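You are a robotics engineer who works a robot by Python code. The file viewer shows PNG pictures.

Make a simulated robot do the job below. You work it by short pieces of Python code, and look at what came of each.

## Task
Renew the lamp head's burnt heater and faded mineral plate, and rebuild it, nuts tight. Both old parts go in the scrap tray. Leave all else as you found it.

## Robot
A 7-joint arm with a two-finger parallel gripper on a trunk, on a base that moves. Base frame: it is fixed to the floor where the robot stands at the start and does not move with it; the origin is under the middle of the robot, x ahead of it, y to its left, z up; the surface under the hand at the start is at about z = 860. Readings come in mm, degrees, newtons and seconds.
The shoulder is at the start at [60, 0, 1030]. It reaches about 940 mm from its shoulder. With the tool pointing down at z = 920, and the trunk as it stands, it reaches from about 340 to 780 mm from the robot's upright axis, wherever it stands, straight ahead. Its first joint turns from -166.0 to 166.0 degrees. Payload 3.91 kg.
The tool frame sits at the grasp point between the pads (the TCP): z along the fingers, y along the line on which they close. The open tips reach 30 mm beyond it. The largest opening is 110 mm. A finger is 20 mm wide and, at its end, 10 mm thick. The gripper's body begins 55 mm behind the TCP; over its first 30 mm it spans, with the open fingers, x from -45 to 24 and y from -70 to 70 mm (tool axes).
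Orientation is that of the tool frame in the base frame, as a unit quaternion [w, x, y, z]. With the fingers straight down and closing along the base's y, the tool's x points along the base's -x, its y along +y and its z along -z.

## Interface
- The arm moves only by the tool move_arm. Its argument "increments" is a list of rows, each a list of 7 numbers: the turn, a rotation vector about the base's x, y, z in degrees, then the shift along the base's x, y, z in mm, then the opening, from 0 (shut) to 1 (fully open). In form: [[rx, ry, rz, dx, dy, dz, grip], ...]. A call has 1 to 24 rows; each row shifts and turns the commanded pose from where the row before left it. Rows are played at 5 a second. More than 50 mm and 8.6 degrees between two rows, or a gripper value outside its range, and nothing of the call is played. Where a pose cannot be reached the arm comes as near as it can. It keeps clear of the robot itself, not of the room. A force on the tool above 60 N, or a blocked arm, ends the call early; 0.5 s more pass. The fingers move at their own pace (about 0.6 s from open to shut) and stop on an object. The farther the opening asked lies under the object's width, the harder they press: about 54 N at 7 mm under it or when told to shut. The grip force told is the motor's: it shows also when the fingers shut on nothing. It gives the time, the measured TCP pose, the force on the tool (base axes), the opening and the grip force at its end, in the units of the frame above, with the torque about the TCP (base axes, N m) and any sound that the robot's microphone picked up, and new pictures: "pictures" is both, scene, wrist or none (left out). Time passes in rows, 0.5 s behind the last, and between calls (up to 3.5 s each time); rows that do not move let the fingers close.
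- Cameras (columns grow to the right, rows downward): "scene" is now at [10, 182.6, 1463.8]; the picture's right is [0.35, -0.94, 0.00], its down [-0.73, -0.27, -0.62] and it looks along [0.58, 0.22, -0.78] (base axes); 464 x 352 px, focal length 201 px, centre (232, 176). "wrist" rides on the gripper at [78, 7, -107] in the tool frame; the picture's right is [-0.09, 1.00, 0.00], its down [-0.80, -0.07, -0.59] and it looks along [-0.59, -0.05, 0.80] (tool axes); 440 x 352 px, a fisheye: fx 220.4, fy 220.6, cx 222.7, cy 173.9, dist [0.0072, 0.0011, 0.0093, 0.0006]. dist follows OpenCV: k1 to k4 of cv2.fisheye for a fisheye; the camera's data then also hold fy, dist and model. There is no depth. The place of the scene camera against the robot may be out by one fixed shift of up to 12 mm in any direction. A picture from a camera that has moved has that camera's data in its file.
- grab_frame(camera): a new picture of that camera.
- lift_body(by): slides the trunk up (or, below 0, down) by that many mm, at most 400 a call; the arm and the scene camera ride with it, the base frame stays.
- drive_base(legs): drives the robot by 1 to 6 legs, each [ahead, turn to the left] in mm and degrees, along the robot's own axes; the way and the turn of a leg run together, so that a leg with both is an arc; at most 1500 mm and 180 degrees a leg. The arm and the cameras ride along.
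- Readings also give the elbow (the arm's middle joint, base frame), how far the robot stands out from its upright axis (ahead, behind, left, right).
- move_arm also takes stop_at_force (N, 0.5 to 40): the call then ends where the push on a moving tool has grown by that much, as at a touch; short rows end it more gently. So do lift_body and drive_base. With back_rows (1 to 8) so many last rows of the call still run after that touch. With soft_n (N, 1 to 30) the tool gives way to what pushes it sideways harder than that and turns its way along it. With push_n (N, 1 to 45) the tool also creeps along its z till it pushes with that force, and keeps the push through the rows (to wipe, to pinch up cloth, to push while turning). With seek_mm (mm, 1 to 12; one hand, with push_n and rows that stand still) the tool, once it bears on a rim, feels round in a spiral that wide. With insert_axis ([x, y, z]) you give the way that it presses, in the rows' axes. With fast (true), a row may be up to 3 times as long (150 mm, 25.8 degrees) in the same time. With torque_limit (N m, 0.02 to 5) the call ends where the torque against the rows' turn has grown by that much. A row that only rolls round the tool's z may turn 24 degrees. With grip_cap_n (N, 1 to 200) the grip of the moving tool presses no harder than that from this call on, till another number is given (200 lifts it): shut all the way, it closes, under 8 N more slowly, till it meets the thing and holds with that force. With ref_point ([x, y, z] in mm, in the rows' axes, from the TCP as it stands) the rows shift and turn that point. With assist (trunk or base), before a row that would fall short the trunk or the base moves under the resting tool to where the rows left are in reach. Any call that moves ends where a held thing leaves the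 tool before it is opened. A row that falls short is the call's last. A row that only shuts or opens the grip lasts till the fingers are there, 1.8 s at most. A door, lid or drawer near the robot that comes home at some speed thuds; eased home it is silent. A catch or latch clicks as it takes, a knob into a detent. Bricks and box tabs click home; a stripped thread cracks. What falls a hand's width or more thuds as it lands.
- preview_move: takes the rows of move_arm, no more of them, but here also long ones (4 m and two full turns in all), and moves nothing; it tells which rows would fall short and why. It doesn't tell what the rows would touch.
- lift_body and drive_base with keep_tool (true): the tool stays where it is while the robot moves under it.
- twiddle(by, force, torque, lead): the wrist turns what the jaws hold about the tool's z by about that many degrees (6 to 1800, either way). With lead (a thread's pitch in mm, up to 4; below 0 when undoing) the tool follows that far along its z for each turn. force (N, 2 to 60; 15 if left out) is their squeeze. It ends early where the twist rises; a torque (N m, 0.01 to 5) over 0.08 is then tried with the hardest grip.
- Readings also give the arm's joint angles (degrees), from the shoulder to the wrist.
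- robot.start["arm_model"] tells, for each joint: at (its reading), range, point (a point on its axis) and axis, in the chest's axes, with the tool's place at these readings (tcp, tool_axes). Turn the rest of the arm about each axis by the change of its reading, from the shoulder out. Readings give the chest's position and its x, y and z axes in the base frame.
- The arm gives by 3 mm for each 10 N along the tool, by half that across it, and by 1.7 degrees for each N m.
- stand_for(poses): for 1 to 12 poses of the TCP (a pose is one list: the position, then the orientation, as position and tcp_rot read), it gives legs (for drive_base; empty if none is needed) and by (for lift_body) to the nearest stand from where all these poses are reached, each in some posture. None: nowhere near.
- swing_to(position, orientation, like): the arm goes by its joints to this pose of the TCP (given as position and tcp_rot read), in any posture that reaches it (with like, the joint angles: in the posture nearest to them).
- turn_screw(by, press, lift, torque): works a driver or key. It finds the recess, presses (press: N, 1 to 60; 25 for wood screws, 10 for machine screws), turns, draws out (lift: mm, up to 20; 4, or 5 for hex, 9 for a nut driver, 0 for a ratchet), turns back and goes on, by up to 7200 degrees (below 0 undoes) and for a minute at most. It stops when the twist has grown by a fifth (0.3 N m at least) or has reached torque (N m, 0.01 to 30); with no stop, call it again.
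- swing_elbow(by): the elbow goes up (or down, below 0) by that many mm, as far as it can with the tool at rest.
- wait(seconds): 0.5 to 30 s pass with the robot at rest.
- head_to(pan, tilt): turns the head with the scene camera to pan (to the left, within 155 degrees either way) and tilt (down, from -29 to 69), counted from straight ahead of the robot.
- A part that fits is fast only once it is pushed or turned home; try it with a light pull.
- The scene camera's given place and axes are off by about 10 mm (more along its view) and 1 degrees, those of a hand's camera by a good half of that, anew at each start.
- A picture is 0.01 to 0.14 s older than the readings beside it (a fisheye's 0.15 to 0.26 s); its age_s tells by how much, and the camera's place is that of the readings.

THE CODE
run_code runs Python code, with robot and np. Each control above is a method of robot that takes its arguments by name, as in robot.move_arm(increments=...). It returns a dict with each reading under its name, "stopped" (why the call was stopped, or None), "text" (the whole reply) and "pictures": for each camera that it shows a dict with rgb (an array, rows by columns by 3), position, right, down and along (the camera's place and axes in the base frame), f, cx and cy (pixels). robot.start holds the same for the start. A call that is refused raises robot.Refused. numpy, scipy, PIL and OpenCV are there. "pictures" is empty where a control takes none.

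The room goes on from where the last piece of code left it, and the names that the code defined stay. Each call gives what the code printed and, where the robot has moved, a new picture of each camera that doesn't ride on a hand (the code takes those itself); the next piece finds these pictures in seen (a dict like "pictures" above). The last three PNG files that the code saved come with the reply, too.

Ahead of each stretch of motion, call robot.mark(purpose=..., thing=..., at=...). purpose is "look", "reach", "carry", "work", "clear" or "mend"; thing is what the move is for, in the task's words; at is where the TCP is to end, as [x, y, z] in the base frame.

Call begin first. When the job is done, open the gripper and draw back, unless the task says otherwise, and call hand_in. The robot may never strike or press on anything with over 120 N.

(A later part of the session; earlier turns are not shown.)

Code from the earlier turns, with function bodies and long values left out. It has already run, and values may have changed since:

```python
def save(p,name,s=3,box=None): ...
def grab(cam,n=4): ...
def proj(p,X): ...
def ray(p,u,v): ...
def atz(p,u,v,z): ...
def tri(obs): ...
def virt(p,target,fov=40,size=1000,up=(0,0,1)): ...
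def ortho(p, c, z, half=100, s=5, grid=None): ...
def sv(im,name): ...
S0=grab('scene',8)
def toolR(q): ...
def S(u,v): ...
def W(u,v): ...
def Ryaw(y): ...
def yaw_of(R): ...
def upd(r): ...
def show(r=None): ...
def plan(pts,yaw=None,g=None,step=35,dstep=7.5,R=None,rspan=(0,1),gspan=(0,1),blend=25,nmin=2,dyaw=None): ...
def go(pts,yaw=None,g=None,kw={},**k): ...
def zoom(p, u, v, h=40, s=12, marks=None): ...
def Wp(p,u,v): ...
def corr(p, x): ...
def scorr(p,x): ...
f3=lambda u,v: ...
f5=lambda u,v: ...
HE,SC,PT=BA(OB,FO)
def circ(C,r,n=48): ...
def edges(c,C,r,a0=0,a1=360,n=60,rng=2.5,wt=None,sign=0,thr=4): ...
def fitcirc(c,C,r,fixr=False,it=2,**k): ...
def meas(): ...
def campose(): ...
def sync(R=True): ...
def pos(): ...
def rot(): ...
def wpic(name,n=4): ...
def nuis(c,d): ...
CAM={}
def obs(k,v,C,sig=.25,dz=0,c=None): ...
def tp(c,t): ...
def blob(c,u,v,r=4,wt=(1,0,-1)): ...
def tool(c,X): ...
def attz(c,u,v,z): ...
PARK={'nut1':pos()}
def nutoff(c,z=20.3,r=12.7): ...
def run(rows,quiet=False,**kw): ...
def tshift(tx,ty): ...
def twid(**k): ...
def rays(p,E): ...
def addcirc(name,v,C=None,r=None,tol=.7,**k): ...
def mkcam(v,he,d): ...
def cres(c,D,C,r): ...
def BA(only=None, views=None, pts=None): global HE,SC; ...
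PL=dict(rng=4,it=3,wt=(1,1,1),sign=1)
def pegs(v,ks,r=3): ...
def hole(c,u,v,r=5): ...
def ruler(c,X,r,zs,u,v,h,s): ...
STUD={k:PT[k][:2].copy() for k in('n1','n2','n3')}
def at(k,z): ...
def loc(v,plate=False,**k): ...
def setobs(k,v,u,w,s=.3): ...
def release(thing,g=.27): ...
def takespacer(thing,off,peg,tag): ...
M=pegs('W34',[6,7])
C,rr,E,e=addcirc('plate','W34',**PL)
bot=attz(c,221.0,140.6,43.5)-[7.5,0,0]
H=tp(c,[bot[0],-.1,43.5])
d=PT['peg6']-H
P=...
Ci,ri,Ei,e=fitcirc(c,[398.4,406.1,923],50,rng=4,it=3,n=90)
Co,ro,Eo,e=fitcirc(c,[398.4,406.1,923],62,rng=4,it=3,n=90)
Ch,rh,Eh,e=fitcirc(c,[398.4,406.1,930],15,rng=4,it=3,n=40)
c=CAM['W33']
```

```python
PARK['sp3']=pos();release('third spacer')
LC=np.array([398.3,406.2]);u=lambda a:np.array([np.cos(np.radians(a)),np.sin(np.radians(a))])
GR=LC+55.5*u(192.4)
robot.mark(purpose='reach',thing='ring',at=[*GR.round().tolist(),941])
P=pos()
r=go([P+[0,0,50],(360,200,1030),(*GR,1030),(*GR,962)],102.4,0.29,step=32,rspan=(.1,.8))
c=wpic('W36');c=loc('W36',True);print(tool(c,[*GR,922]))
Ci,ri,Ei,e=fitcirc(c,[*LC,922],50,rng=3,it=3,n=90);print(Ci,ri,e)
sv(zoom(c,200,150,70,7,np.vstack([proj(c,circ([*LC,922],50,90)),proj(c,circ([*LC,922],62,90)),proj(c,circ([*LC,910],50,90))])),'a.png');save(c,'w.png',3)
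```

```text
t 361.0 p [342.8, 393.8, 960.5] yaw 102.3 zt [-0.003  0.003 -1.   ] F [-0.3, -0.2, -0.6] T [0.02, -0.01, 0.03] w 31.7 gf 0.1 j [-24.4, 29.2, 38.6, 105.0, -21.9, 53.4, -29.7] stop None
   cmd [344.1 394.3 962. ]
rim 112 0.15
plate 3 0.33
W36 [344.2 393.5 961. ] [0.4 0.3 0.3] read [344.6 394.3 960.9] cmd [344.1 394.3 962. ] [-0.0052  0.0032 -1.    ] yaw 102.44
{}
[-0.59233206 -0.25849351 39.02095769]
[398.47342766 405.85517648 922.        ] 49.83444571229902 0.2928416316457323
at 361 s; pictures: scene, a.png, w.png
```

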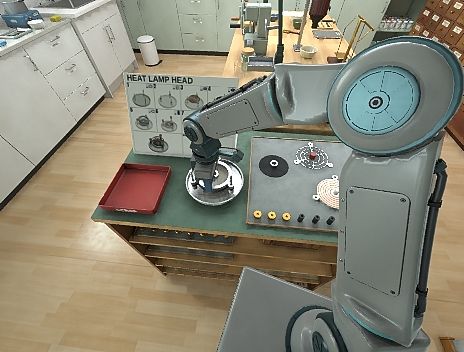

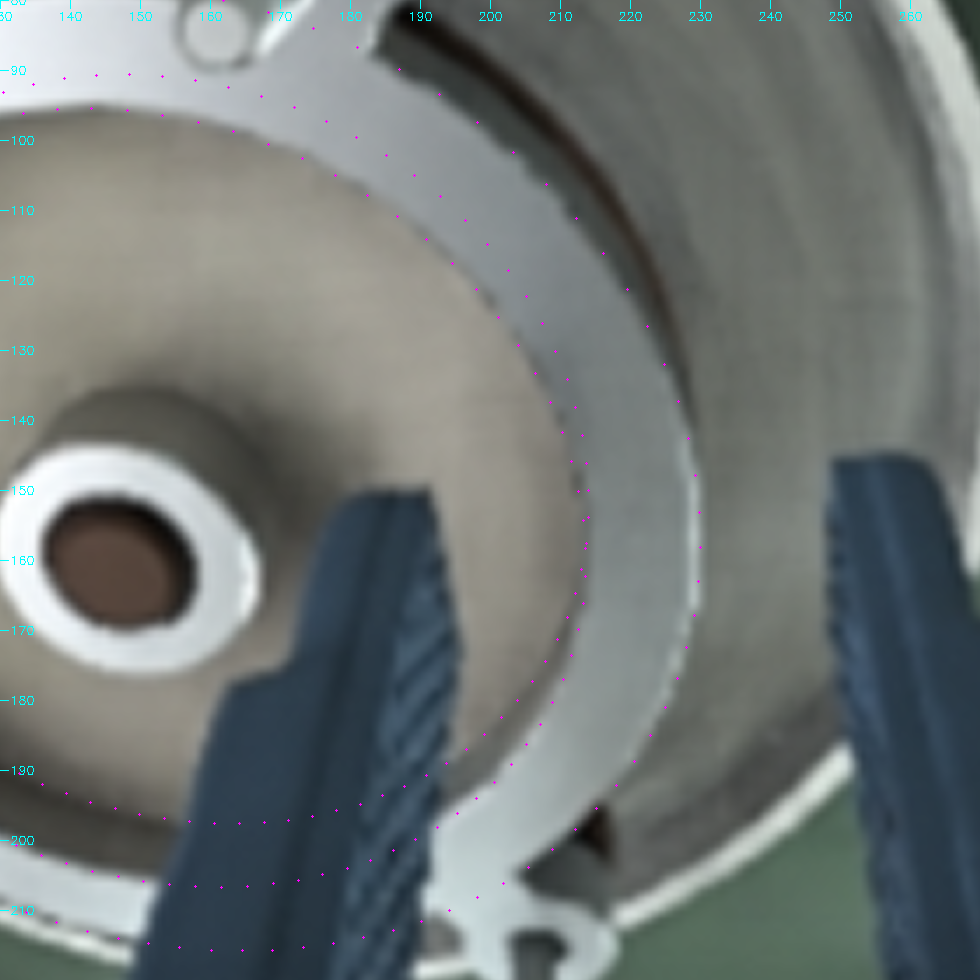

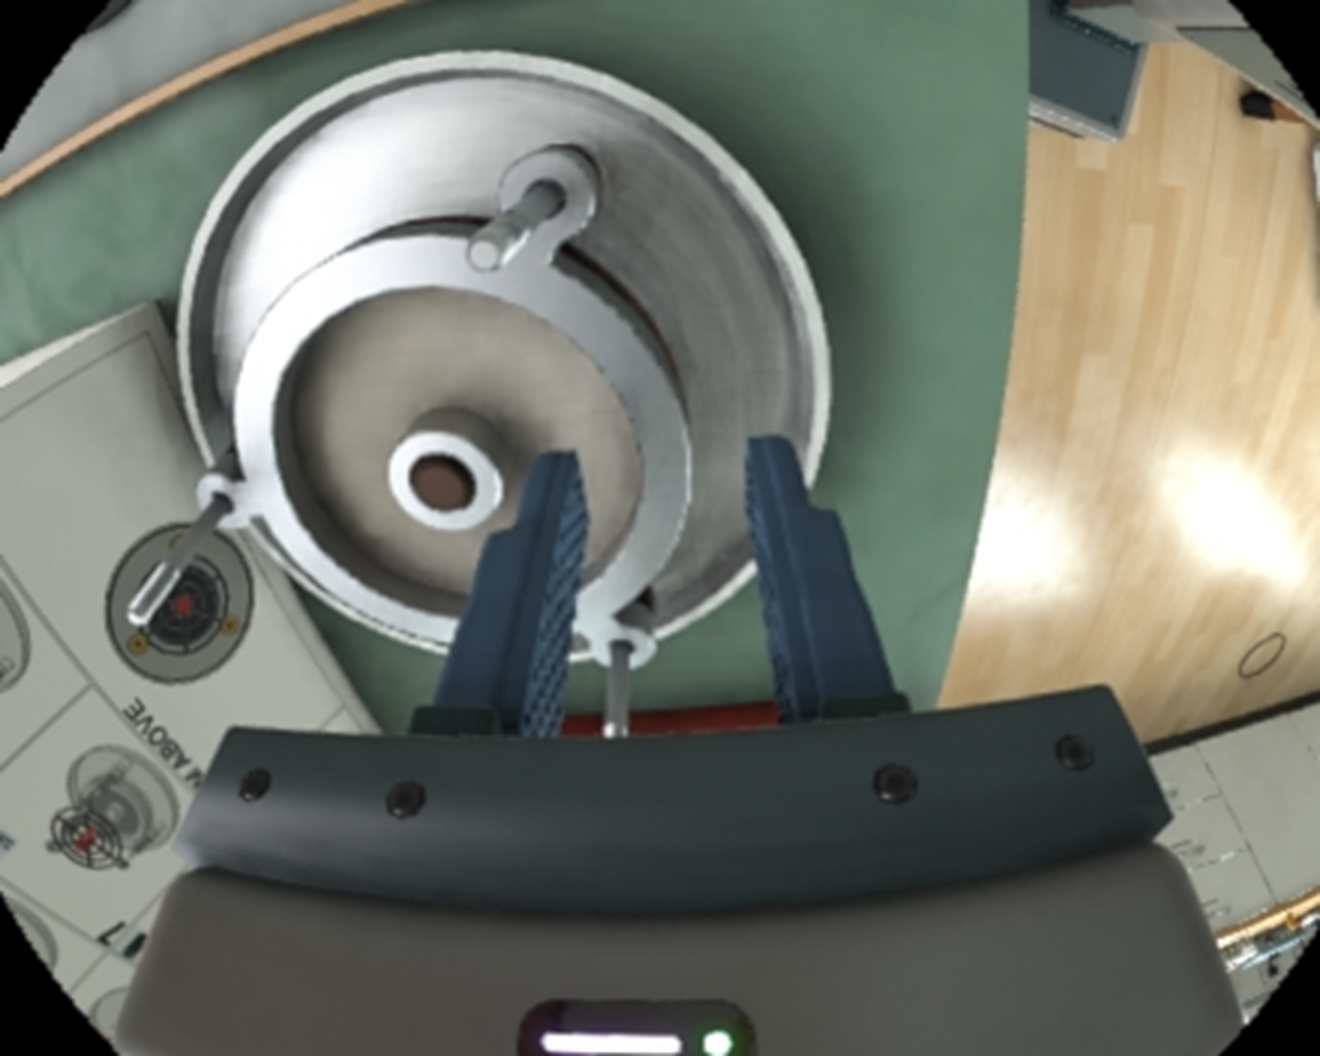

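```python
P=pos()+tshift(-.6,-.2)
r=go([P+[0,0,-18.8]],g=0.24,step=4,kw=dict(stop_at_force=3))
robot.mark(purpose='carry',thing='ring',at=[394,167,896])
r=run([[0,0,0,0,0,0,0.0]]*3,grip_cap_n=200)
c=wpic('W37');c=loc('W37');save(c,'w.png',3);RING_ON=pos()
if r['gripper_width']>8 and np.abs(r['mean force']).max()<8:
    r=go([pos()+[0,0,20]],step=5,kw=dict(stop_at_force=8))
    c=wpic('W38');save(c,'w2.png',3)
```

```text
t 362.8 p [344.2, 395.0, 942.7] yaw 102.3 zt [-0.003 -0.    -1.   ] F [-0.3, 0.2, -0.2] T [0.0, 0.0, -0.01] w 26.6 gf 0.0 j [-25.3, 30.9, 37.5, 105.9, -23.3, 51.2, -28.6] stop None
   cmd [344.2 394.9 943.2]
t 363.8 p [344.5, 394.0, 943.2] yaw 102.3 zt [-0.003 -0.    -1.   ] F [0.1, -1.4, 0.4] T [0.01, 0.0, -0.06] w 12.3 gf 53.4 j [-25.4, 30.8, 37.5, 105.9, -23.3, 51.3, -28.4] stop None
   cmd [344.2 394.9 943.2]
   {'mean force': [0.0, -0.18, 0.0]}
rim 109 0.15
W37 [343.8 394.4 942.8] [0.3 0.3 0.3] read [345.  394.1 943.1] cmd [344.2 394.9 943.2] [-0.0053  0.0015 -1.    ] yaw 102.27
{}
t 365.3 p [345.4, 394.1, 962.8] yaw 102.5 zt [-0.002  0.001 -1.   ] F [1.0, -1.2, -2.0] T [-0.03, 0.13, -0.12] w 12.2 gf 54.2 j [-24.5, 29.1, 38.5, 104.9, -21.9, 53.7, -29.7] stop None
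   cmd [344.2 394.9 963.2]
at 365 s; pictures: scene, w.png, w2.png
```

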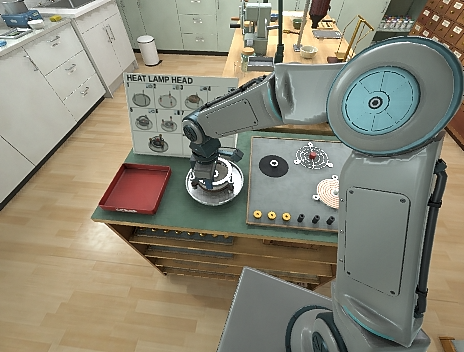

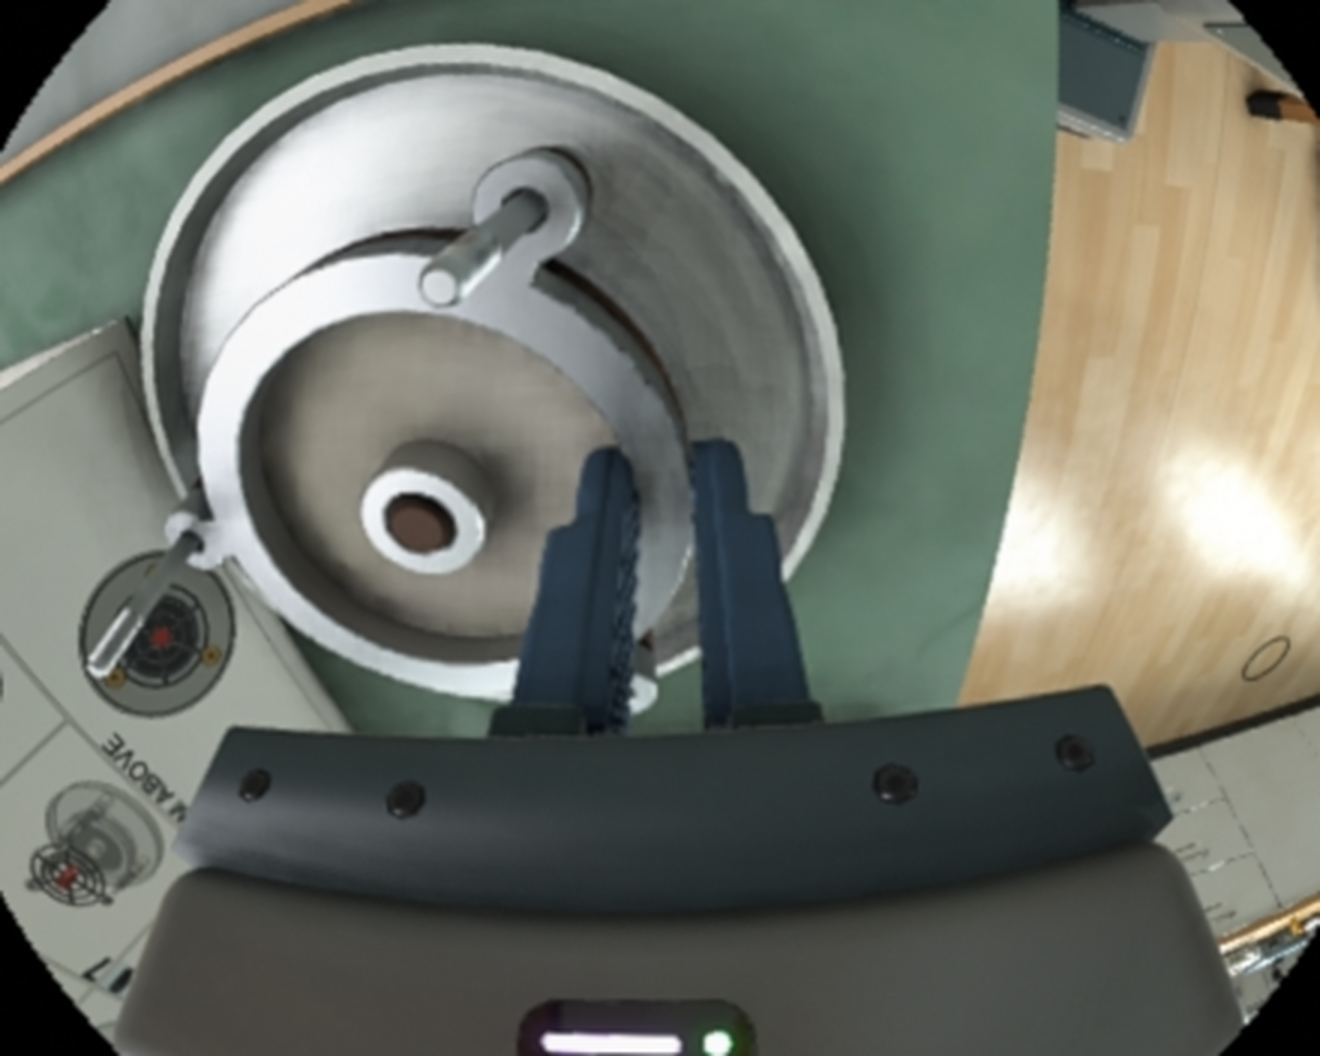

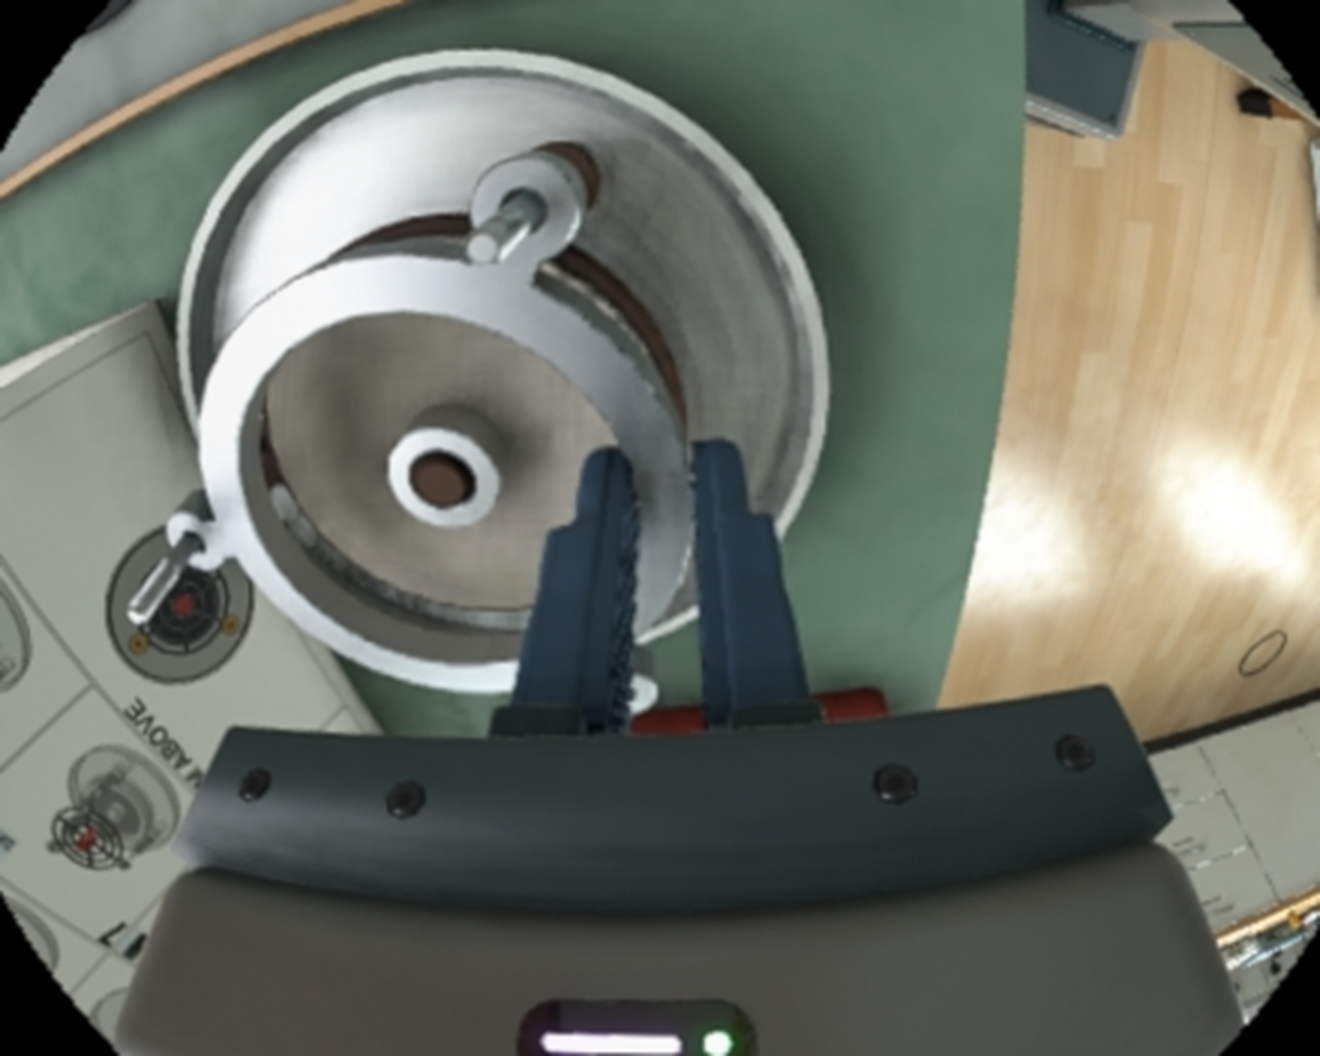

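```python
r=go([pos()+[0,0,52]],step=8,kw=dict(stop_at_force=8))
c=wpic('W39');save(c,'w2.png',3)
if not r['stopped']:
    RP=np.array([447,150])+55.5*u(162.4)
    P=pos()
    r=go([P+[0,0,10],(375,220,1020),(*RP,960),(*RP,912)],72.4,0.0,step=25,rspan=(.15,.75))
    c=wpic('W40');save(c,'w.png',3)
```

```text
t 368.0 p [344.2, 393.8, 1013.8] yaw 102.7 zt [-0.003  0.002 -1.   ] F [-0.4, 0.3, -1.4] T [-0.02, 0.11, 0.01] w 12.2 gf 53.6 j [-21.5, 25.4, 42.4, 101.4, -19.2, 60.6, -32.1] stop None
   cmd [ 344.2  394.9 1015.2]
t 371.6 p [392.4, 167.2, 911.1] yaw 72.8 zt [ 0.  0. -1.] F [0.8, -0.7, -1.9] T [0.04, 0.09, 0.02] w 12.2 gf 54.0 j [-0.6, 18.4, 29.2, 129.1, -15.1, 35.7, -31.9] stop None
   cmd [394.1 166.8 912. ]
at 372 s; pictures: scene, w2.png, w.png
```

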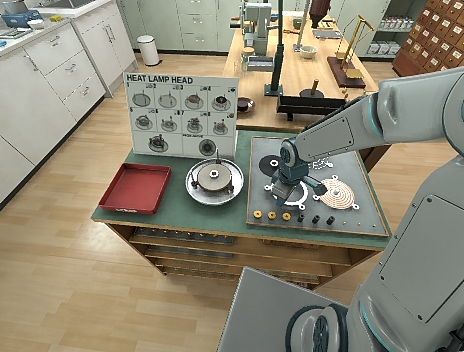

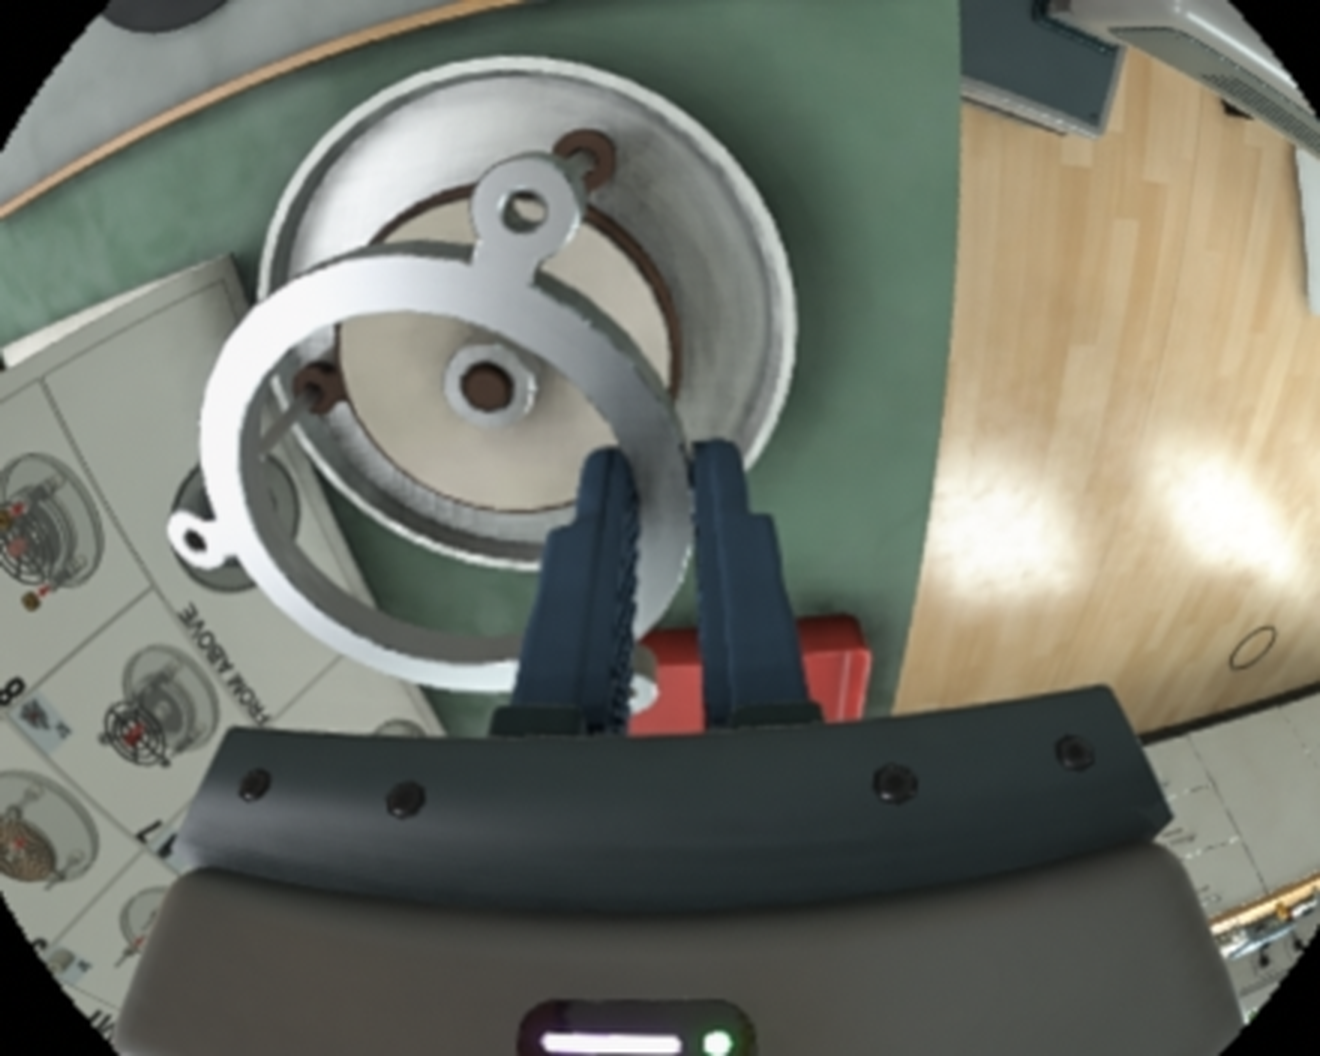

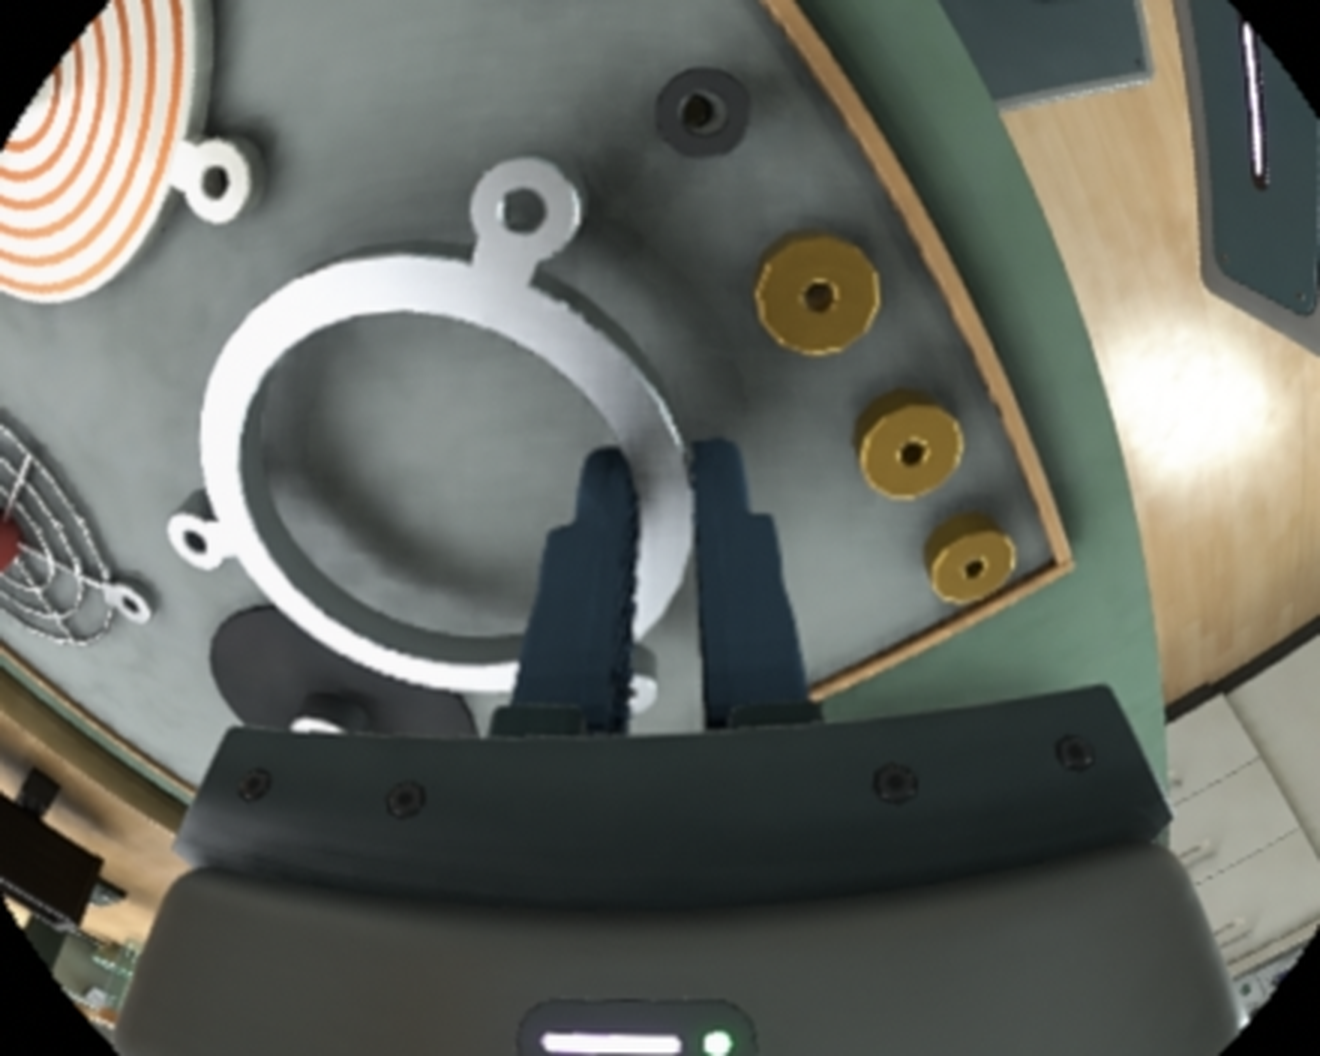

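```python
r=go([pos()+[0,0,-24]],step=4,kw=dict(stop_at_force=4))
c=wpic('W41');PARK['ring']=pos()
Sx=scorr(S0,SC)
T1=tri([(CAM['W9'],*f3(968,530)),(CAM['W0'],*f3(993,314)),(CAM['W15'],*f3(962,608)),(CAM['W16'],*f3(175,197))]);print(T1)
zt=T1[0][2]
for v,uv in[('W9',(1268,508)),('W0',(1232,262)),('W15',(1275,412)),('W9',(1028,42)),('W15',(1285,620)),('W16',(137,545))]: print(v,atz(CAM[v],*f3(*uv),zt).round(1))
sv(ortho(CAM['W9'],(300,660),zt,150,3,50),'a.png');sv(ortho(CAM['W15'],(300,660),zt,150,3,50),'b.png');sv(ortho(Sx,(300,660),zt,150,3,50),'c.png')
```

```text
t 373.4 p [394.1, 167.8, 897.2] yaw 72.8 zt [ 0.  0. -1.] F [-0.3, -0.2, -1.9] T [0.0, 0.09, -0.02] w 12.2 gf 54.3 j [-1.8, 20.1, 28.1, 129.5, -16.8, 33.8, -30.2] stop stopped in row 6: the force on the tool changed by as much as was asked; the commanded pose now lies on the row's line, as far along as the tool got
   cmd [394.1 166.8 897.7]
(array([395.28458373, 591.97761539, 885.77437696]), [array([-1.2, -0.5]), array([-0.1, -0.4]), array([0.6, 1.2]), array([ 0.2, -0.7])])
W9 [350.8 774.1 885.8]
W0 [352.4 771.8 885.8]
W15 [213.8 548.6 885.8]
W9 [215.8 548.  885.8]
W15 [164.5 729.3 885.8]
W16 [216.7 544.3 885.8]
at 373 s; pictures: scene, a.png, b.png, c.png
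```

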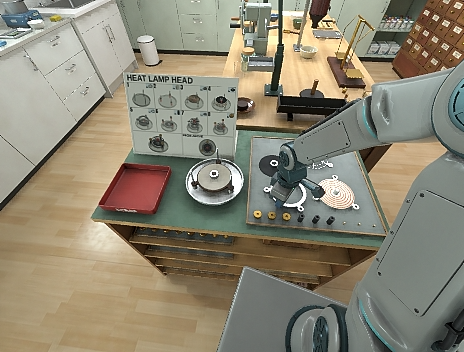

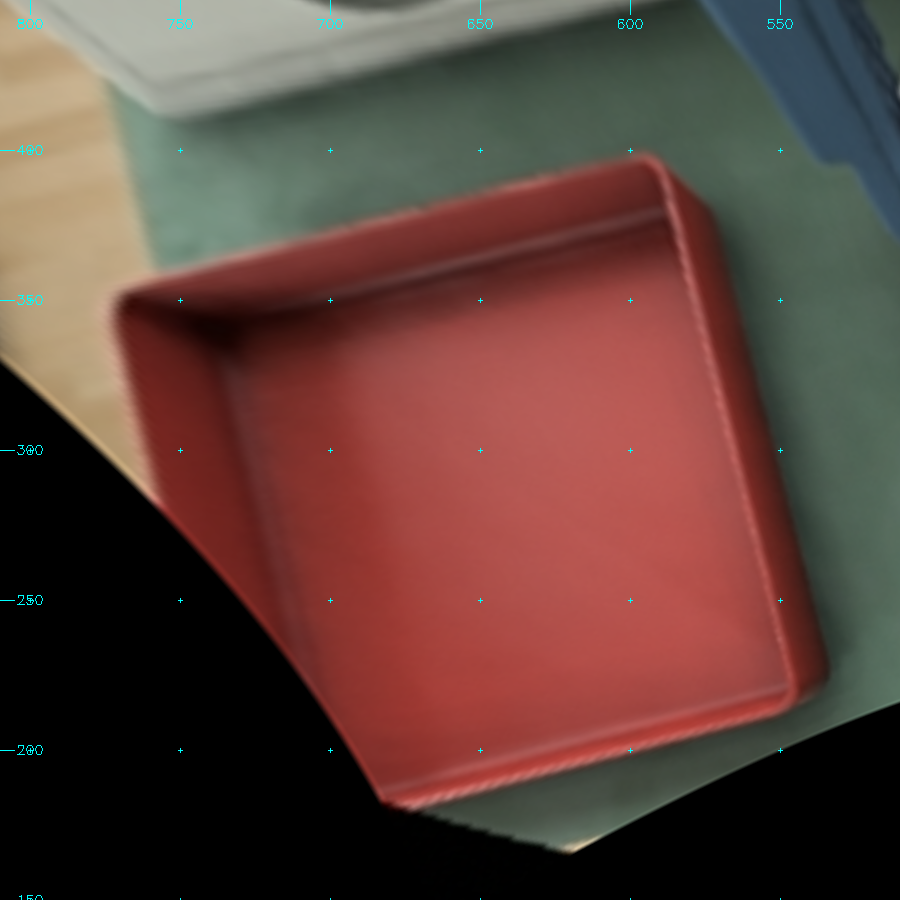

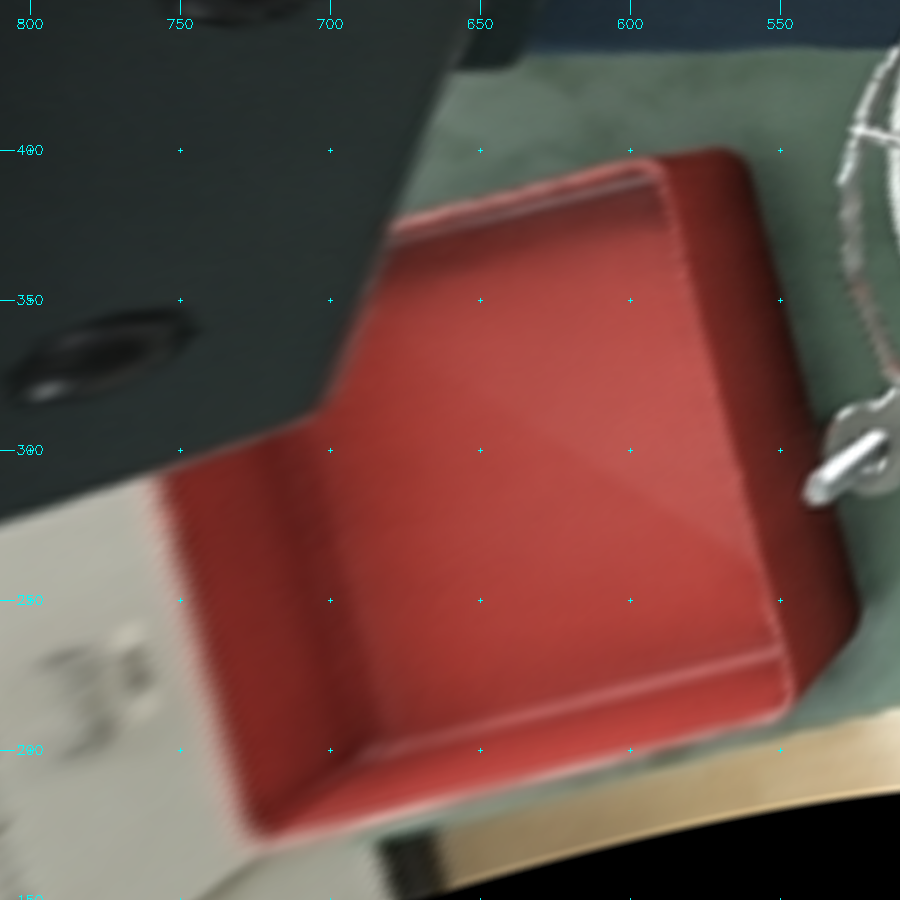

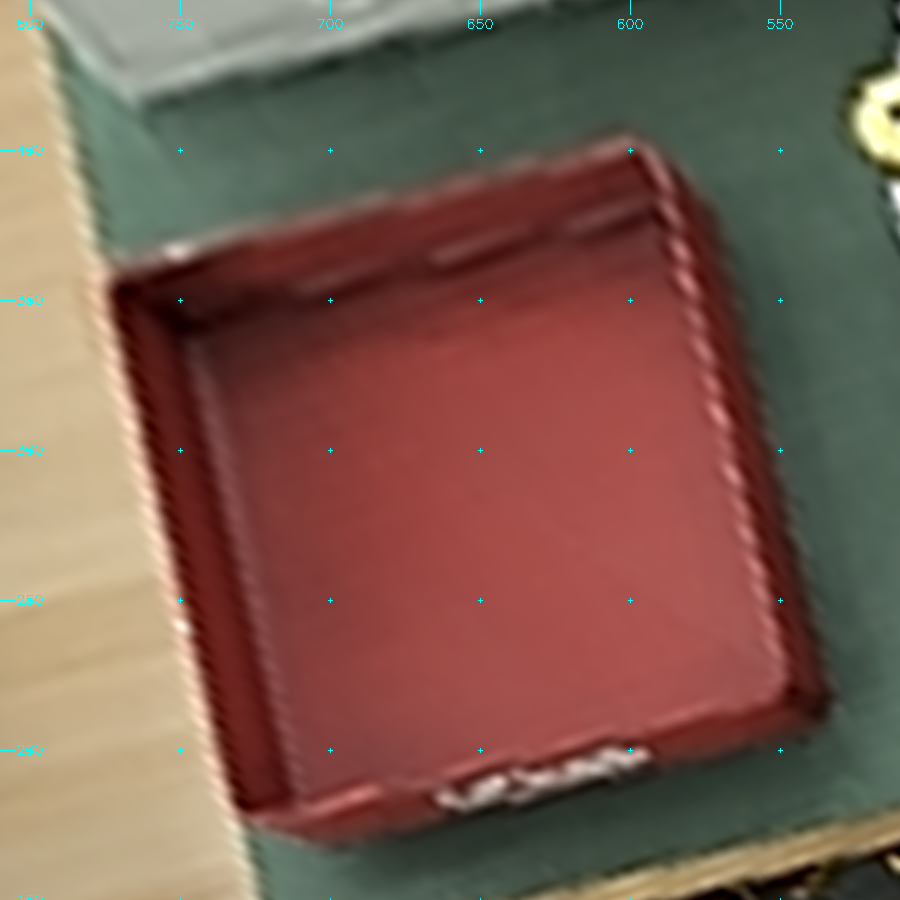

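```python
robot.mark(purpose='clear',thing='ring',at=[394,167,940])
run([[0,0,0,0,0,-1.0,0.0],[0,0,0,0,0,0,.24],[0,0,0,0,0,0,.24]],quiet=True);PARK['ring']=pos()
c=wpic('W42')
robot.mark(purpose='reach',thing='faded mineral plate',at=[398,406,943])
P=pos()
r=go([P+[0,0,50],(396,240,1025),(*LC,1025),(*LC,953)],72.4,0.42,step=32,gspan=(.15,.7))
r=go([(*LC,943.5)],step=4,kw=dict(stop_at_force=5))
c=wpic('W43');c=loc('W43');save(c,'w.png',3)
Ch,rh,Eh,e=fitcirc(c,[*LC,925],14.5,rng=3,it=3,n=40);print(Ch,rh,e,tool(c,Ch));sv(zoom(c,220,165,45,10,Eh),'a.png')
```

```text
t 377.9 p [397.9, 407.2, 951.5] yaw 72.5 zt [ 0.  0. -1.] F [0.6, 0.0, 0.3] T [0.0, 0.03, 0.0] w 46.1 gf 0.0 j [-27.3, 34.0, 31.9, 96.2, -21.1, 55.8, -5.7] stop None
   cmd [398.3 406.2 953. ]
t 378.9 p [397.7, 405.3, 943.6] yaw 72.5 zt [ 0.  0. -1.] F [0.0, 0.2, -0.3] T [0.0, -0.01, -0.02] w 46.1 gf 0.1 j [-27.5, 34.7, 31.5, 96.9, -21.5, 54.5, -5.3] stop None
   cmd [398.3 406.2 943.5]
rim 121 0.11
W43 [397.6 405.9 943.7] [0.3 0.3 0.2] read [398.6 405.6 943.7] cmd [398.3 406.2 943.5] [ 0.001  -0.0005 -1.    ] yaw 72.41
{}
[398.08188309 405.04925103 925.        ] 14.48052877011163 0.09793993980482085 [ 0.67118019 -0.68535599 18.72733324]
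at 379 s; pictures: scene, w.png, a.png
```

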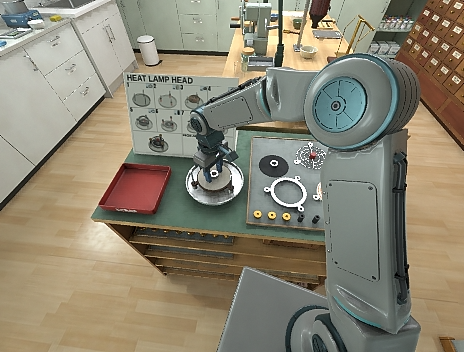

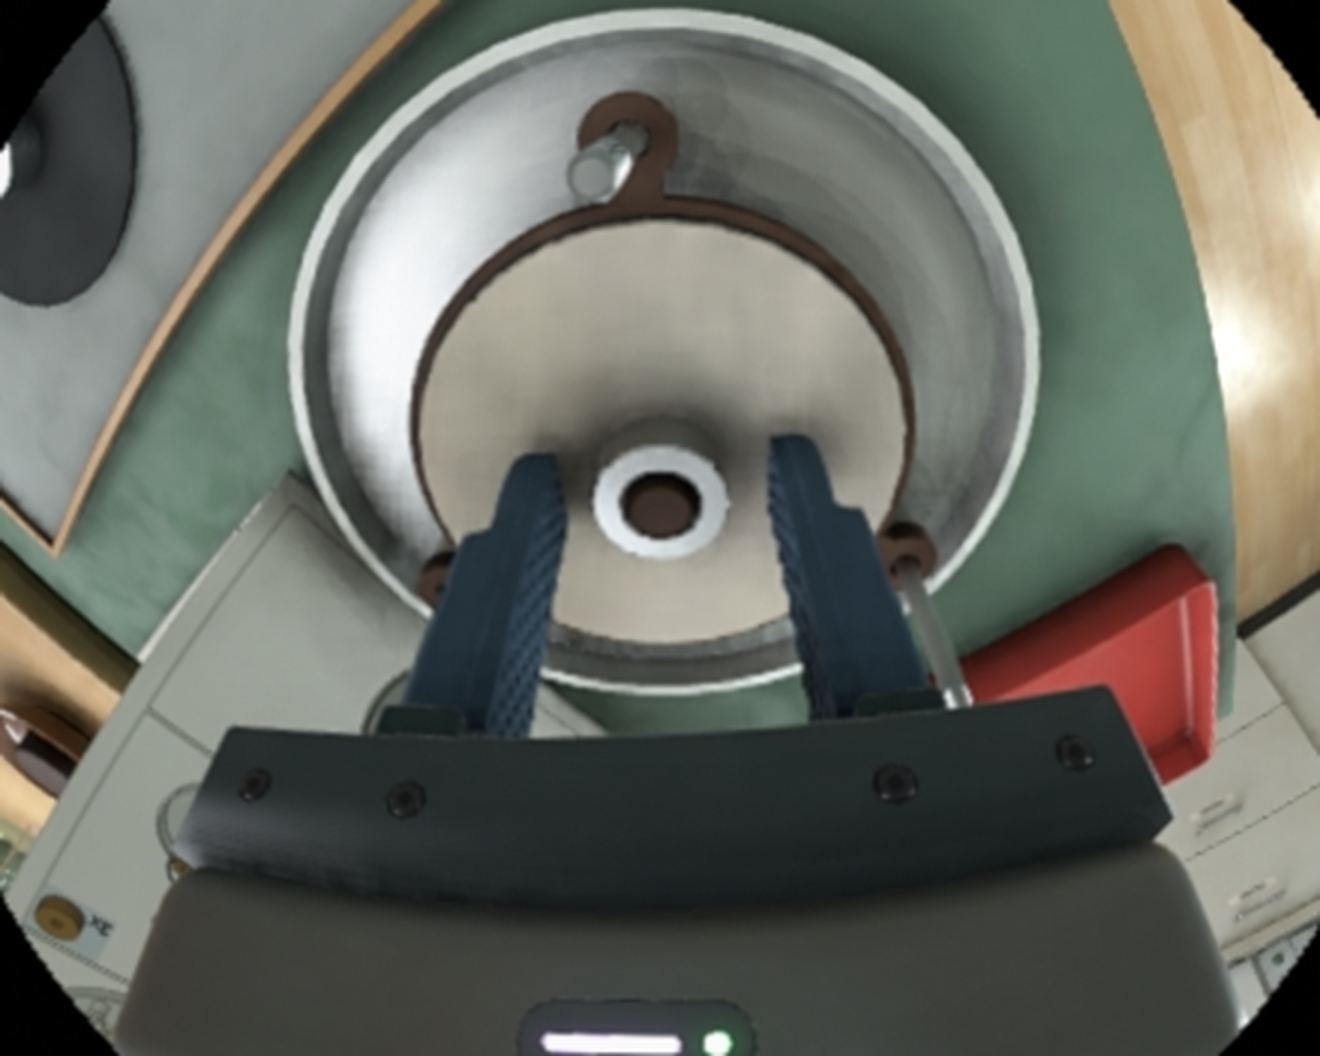

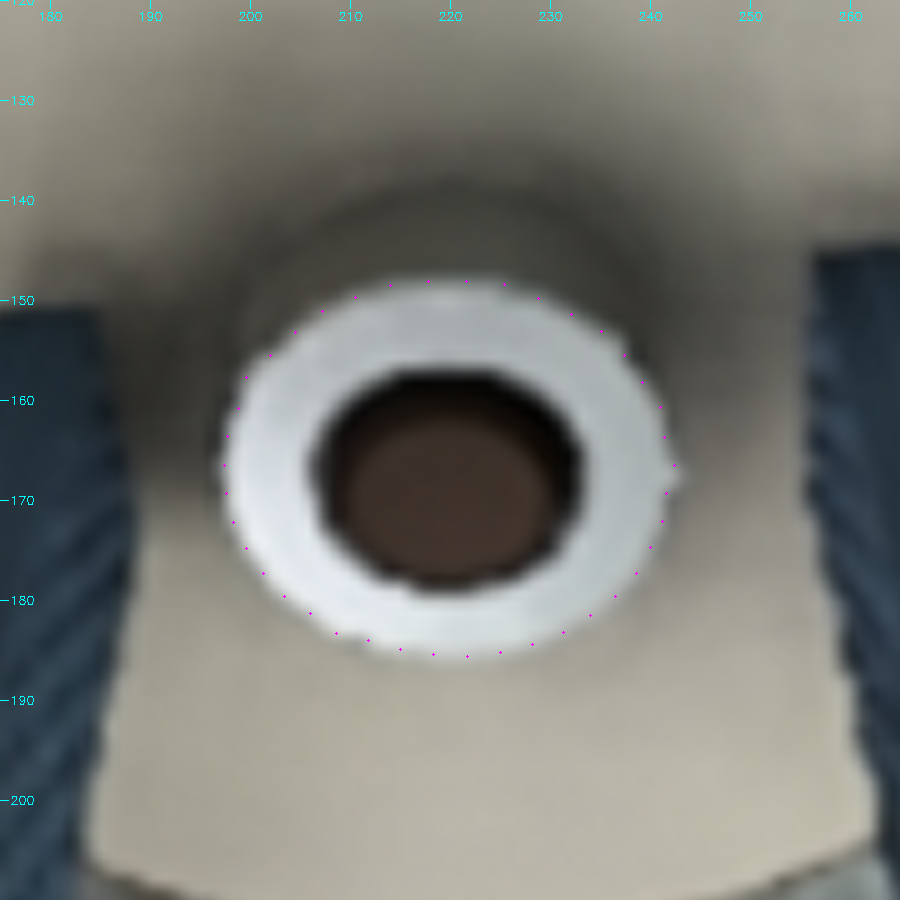

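```python
robot.mark(purpose='carry',thing='faded mineral plate',at=[251,678,898])
r=run([[0,0,0,*tshift(.2,-.6),0.3],[0,0,0,0,0,0,0.0],[0,0,0,0,0,0,0.0]],grip_cap_n=40)
c=wpic('W44')
r=go([pos()+[0,0,26]],step=7,kw=dict(stop_at_force=8))
c=wpic('W45');save(c,'w2.png',3)
if not r['stopped']:
    P=pos();T=np.array([252,677,935])
    rows=plan([P+[0,0,68],(300,590,1030),T+[0,0,40],T],72.4,0.0,step=30,blend=14)
    pv=robot.preview_move(increments=rows)['text'];print(len(rows),pv)
    if 'every row' in pv:
        r=run(rows);c=wpic('W46');save(c,'w.png',3)
        sv(ortho(c,(283,660),886,130,4,50),'a.png')
```

```text
t 380.6 p [398.1, 405.6, 943.5] yaw 72.5 zt [ 0.  0. -1.] F [0.1, -0.2, 0.2] T [0.02, -0.02, -0.02] w 27.3 gf 33.0 j [-27.5, 34.7, 31.5, 96.8, -21.5, 54.5, -5.4] stop None
   cmd [398.8 405.8 943.5]
   {'mean force': [-0.11, -0.23, 0.23]}
t 382.1 p [399.7, 406.4, 970.8] yaw 72.5 zt [ 0.  0. -1.] F [-0.8, 0.4, -1.6] T [0.03, -0.01, 0.01] w 27.3 gf 33.4 j [-26.9, 32.8, 32.4, 95.2, -20.1, 57.9, -6.5] stop None
   cmd [398.8 405.8 969.5]
18 every row is in reach
t 386.2 p [252.2, 675.6, 936.1] yaw 72.5 zt [ 0.  0. -1.] F [0.4, -0.3, -1.7] T [0.02, 0.02, -0.04] w 27.3 gf 32.6 j [-65.2, 63.8, 28.1, 40.1, -25.5, 80.1, 10.6] stop None
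   cmd [252. 677. 935.]
at 386 s; pictures: scene, w2.png, w.png, a.png
```

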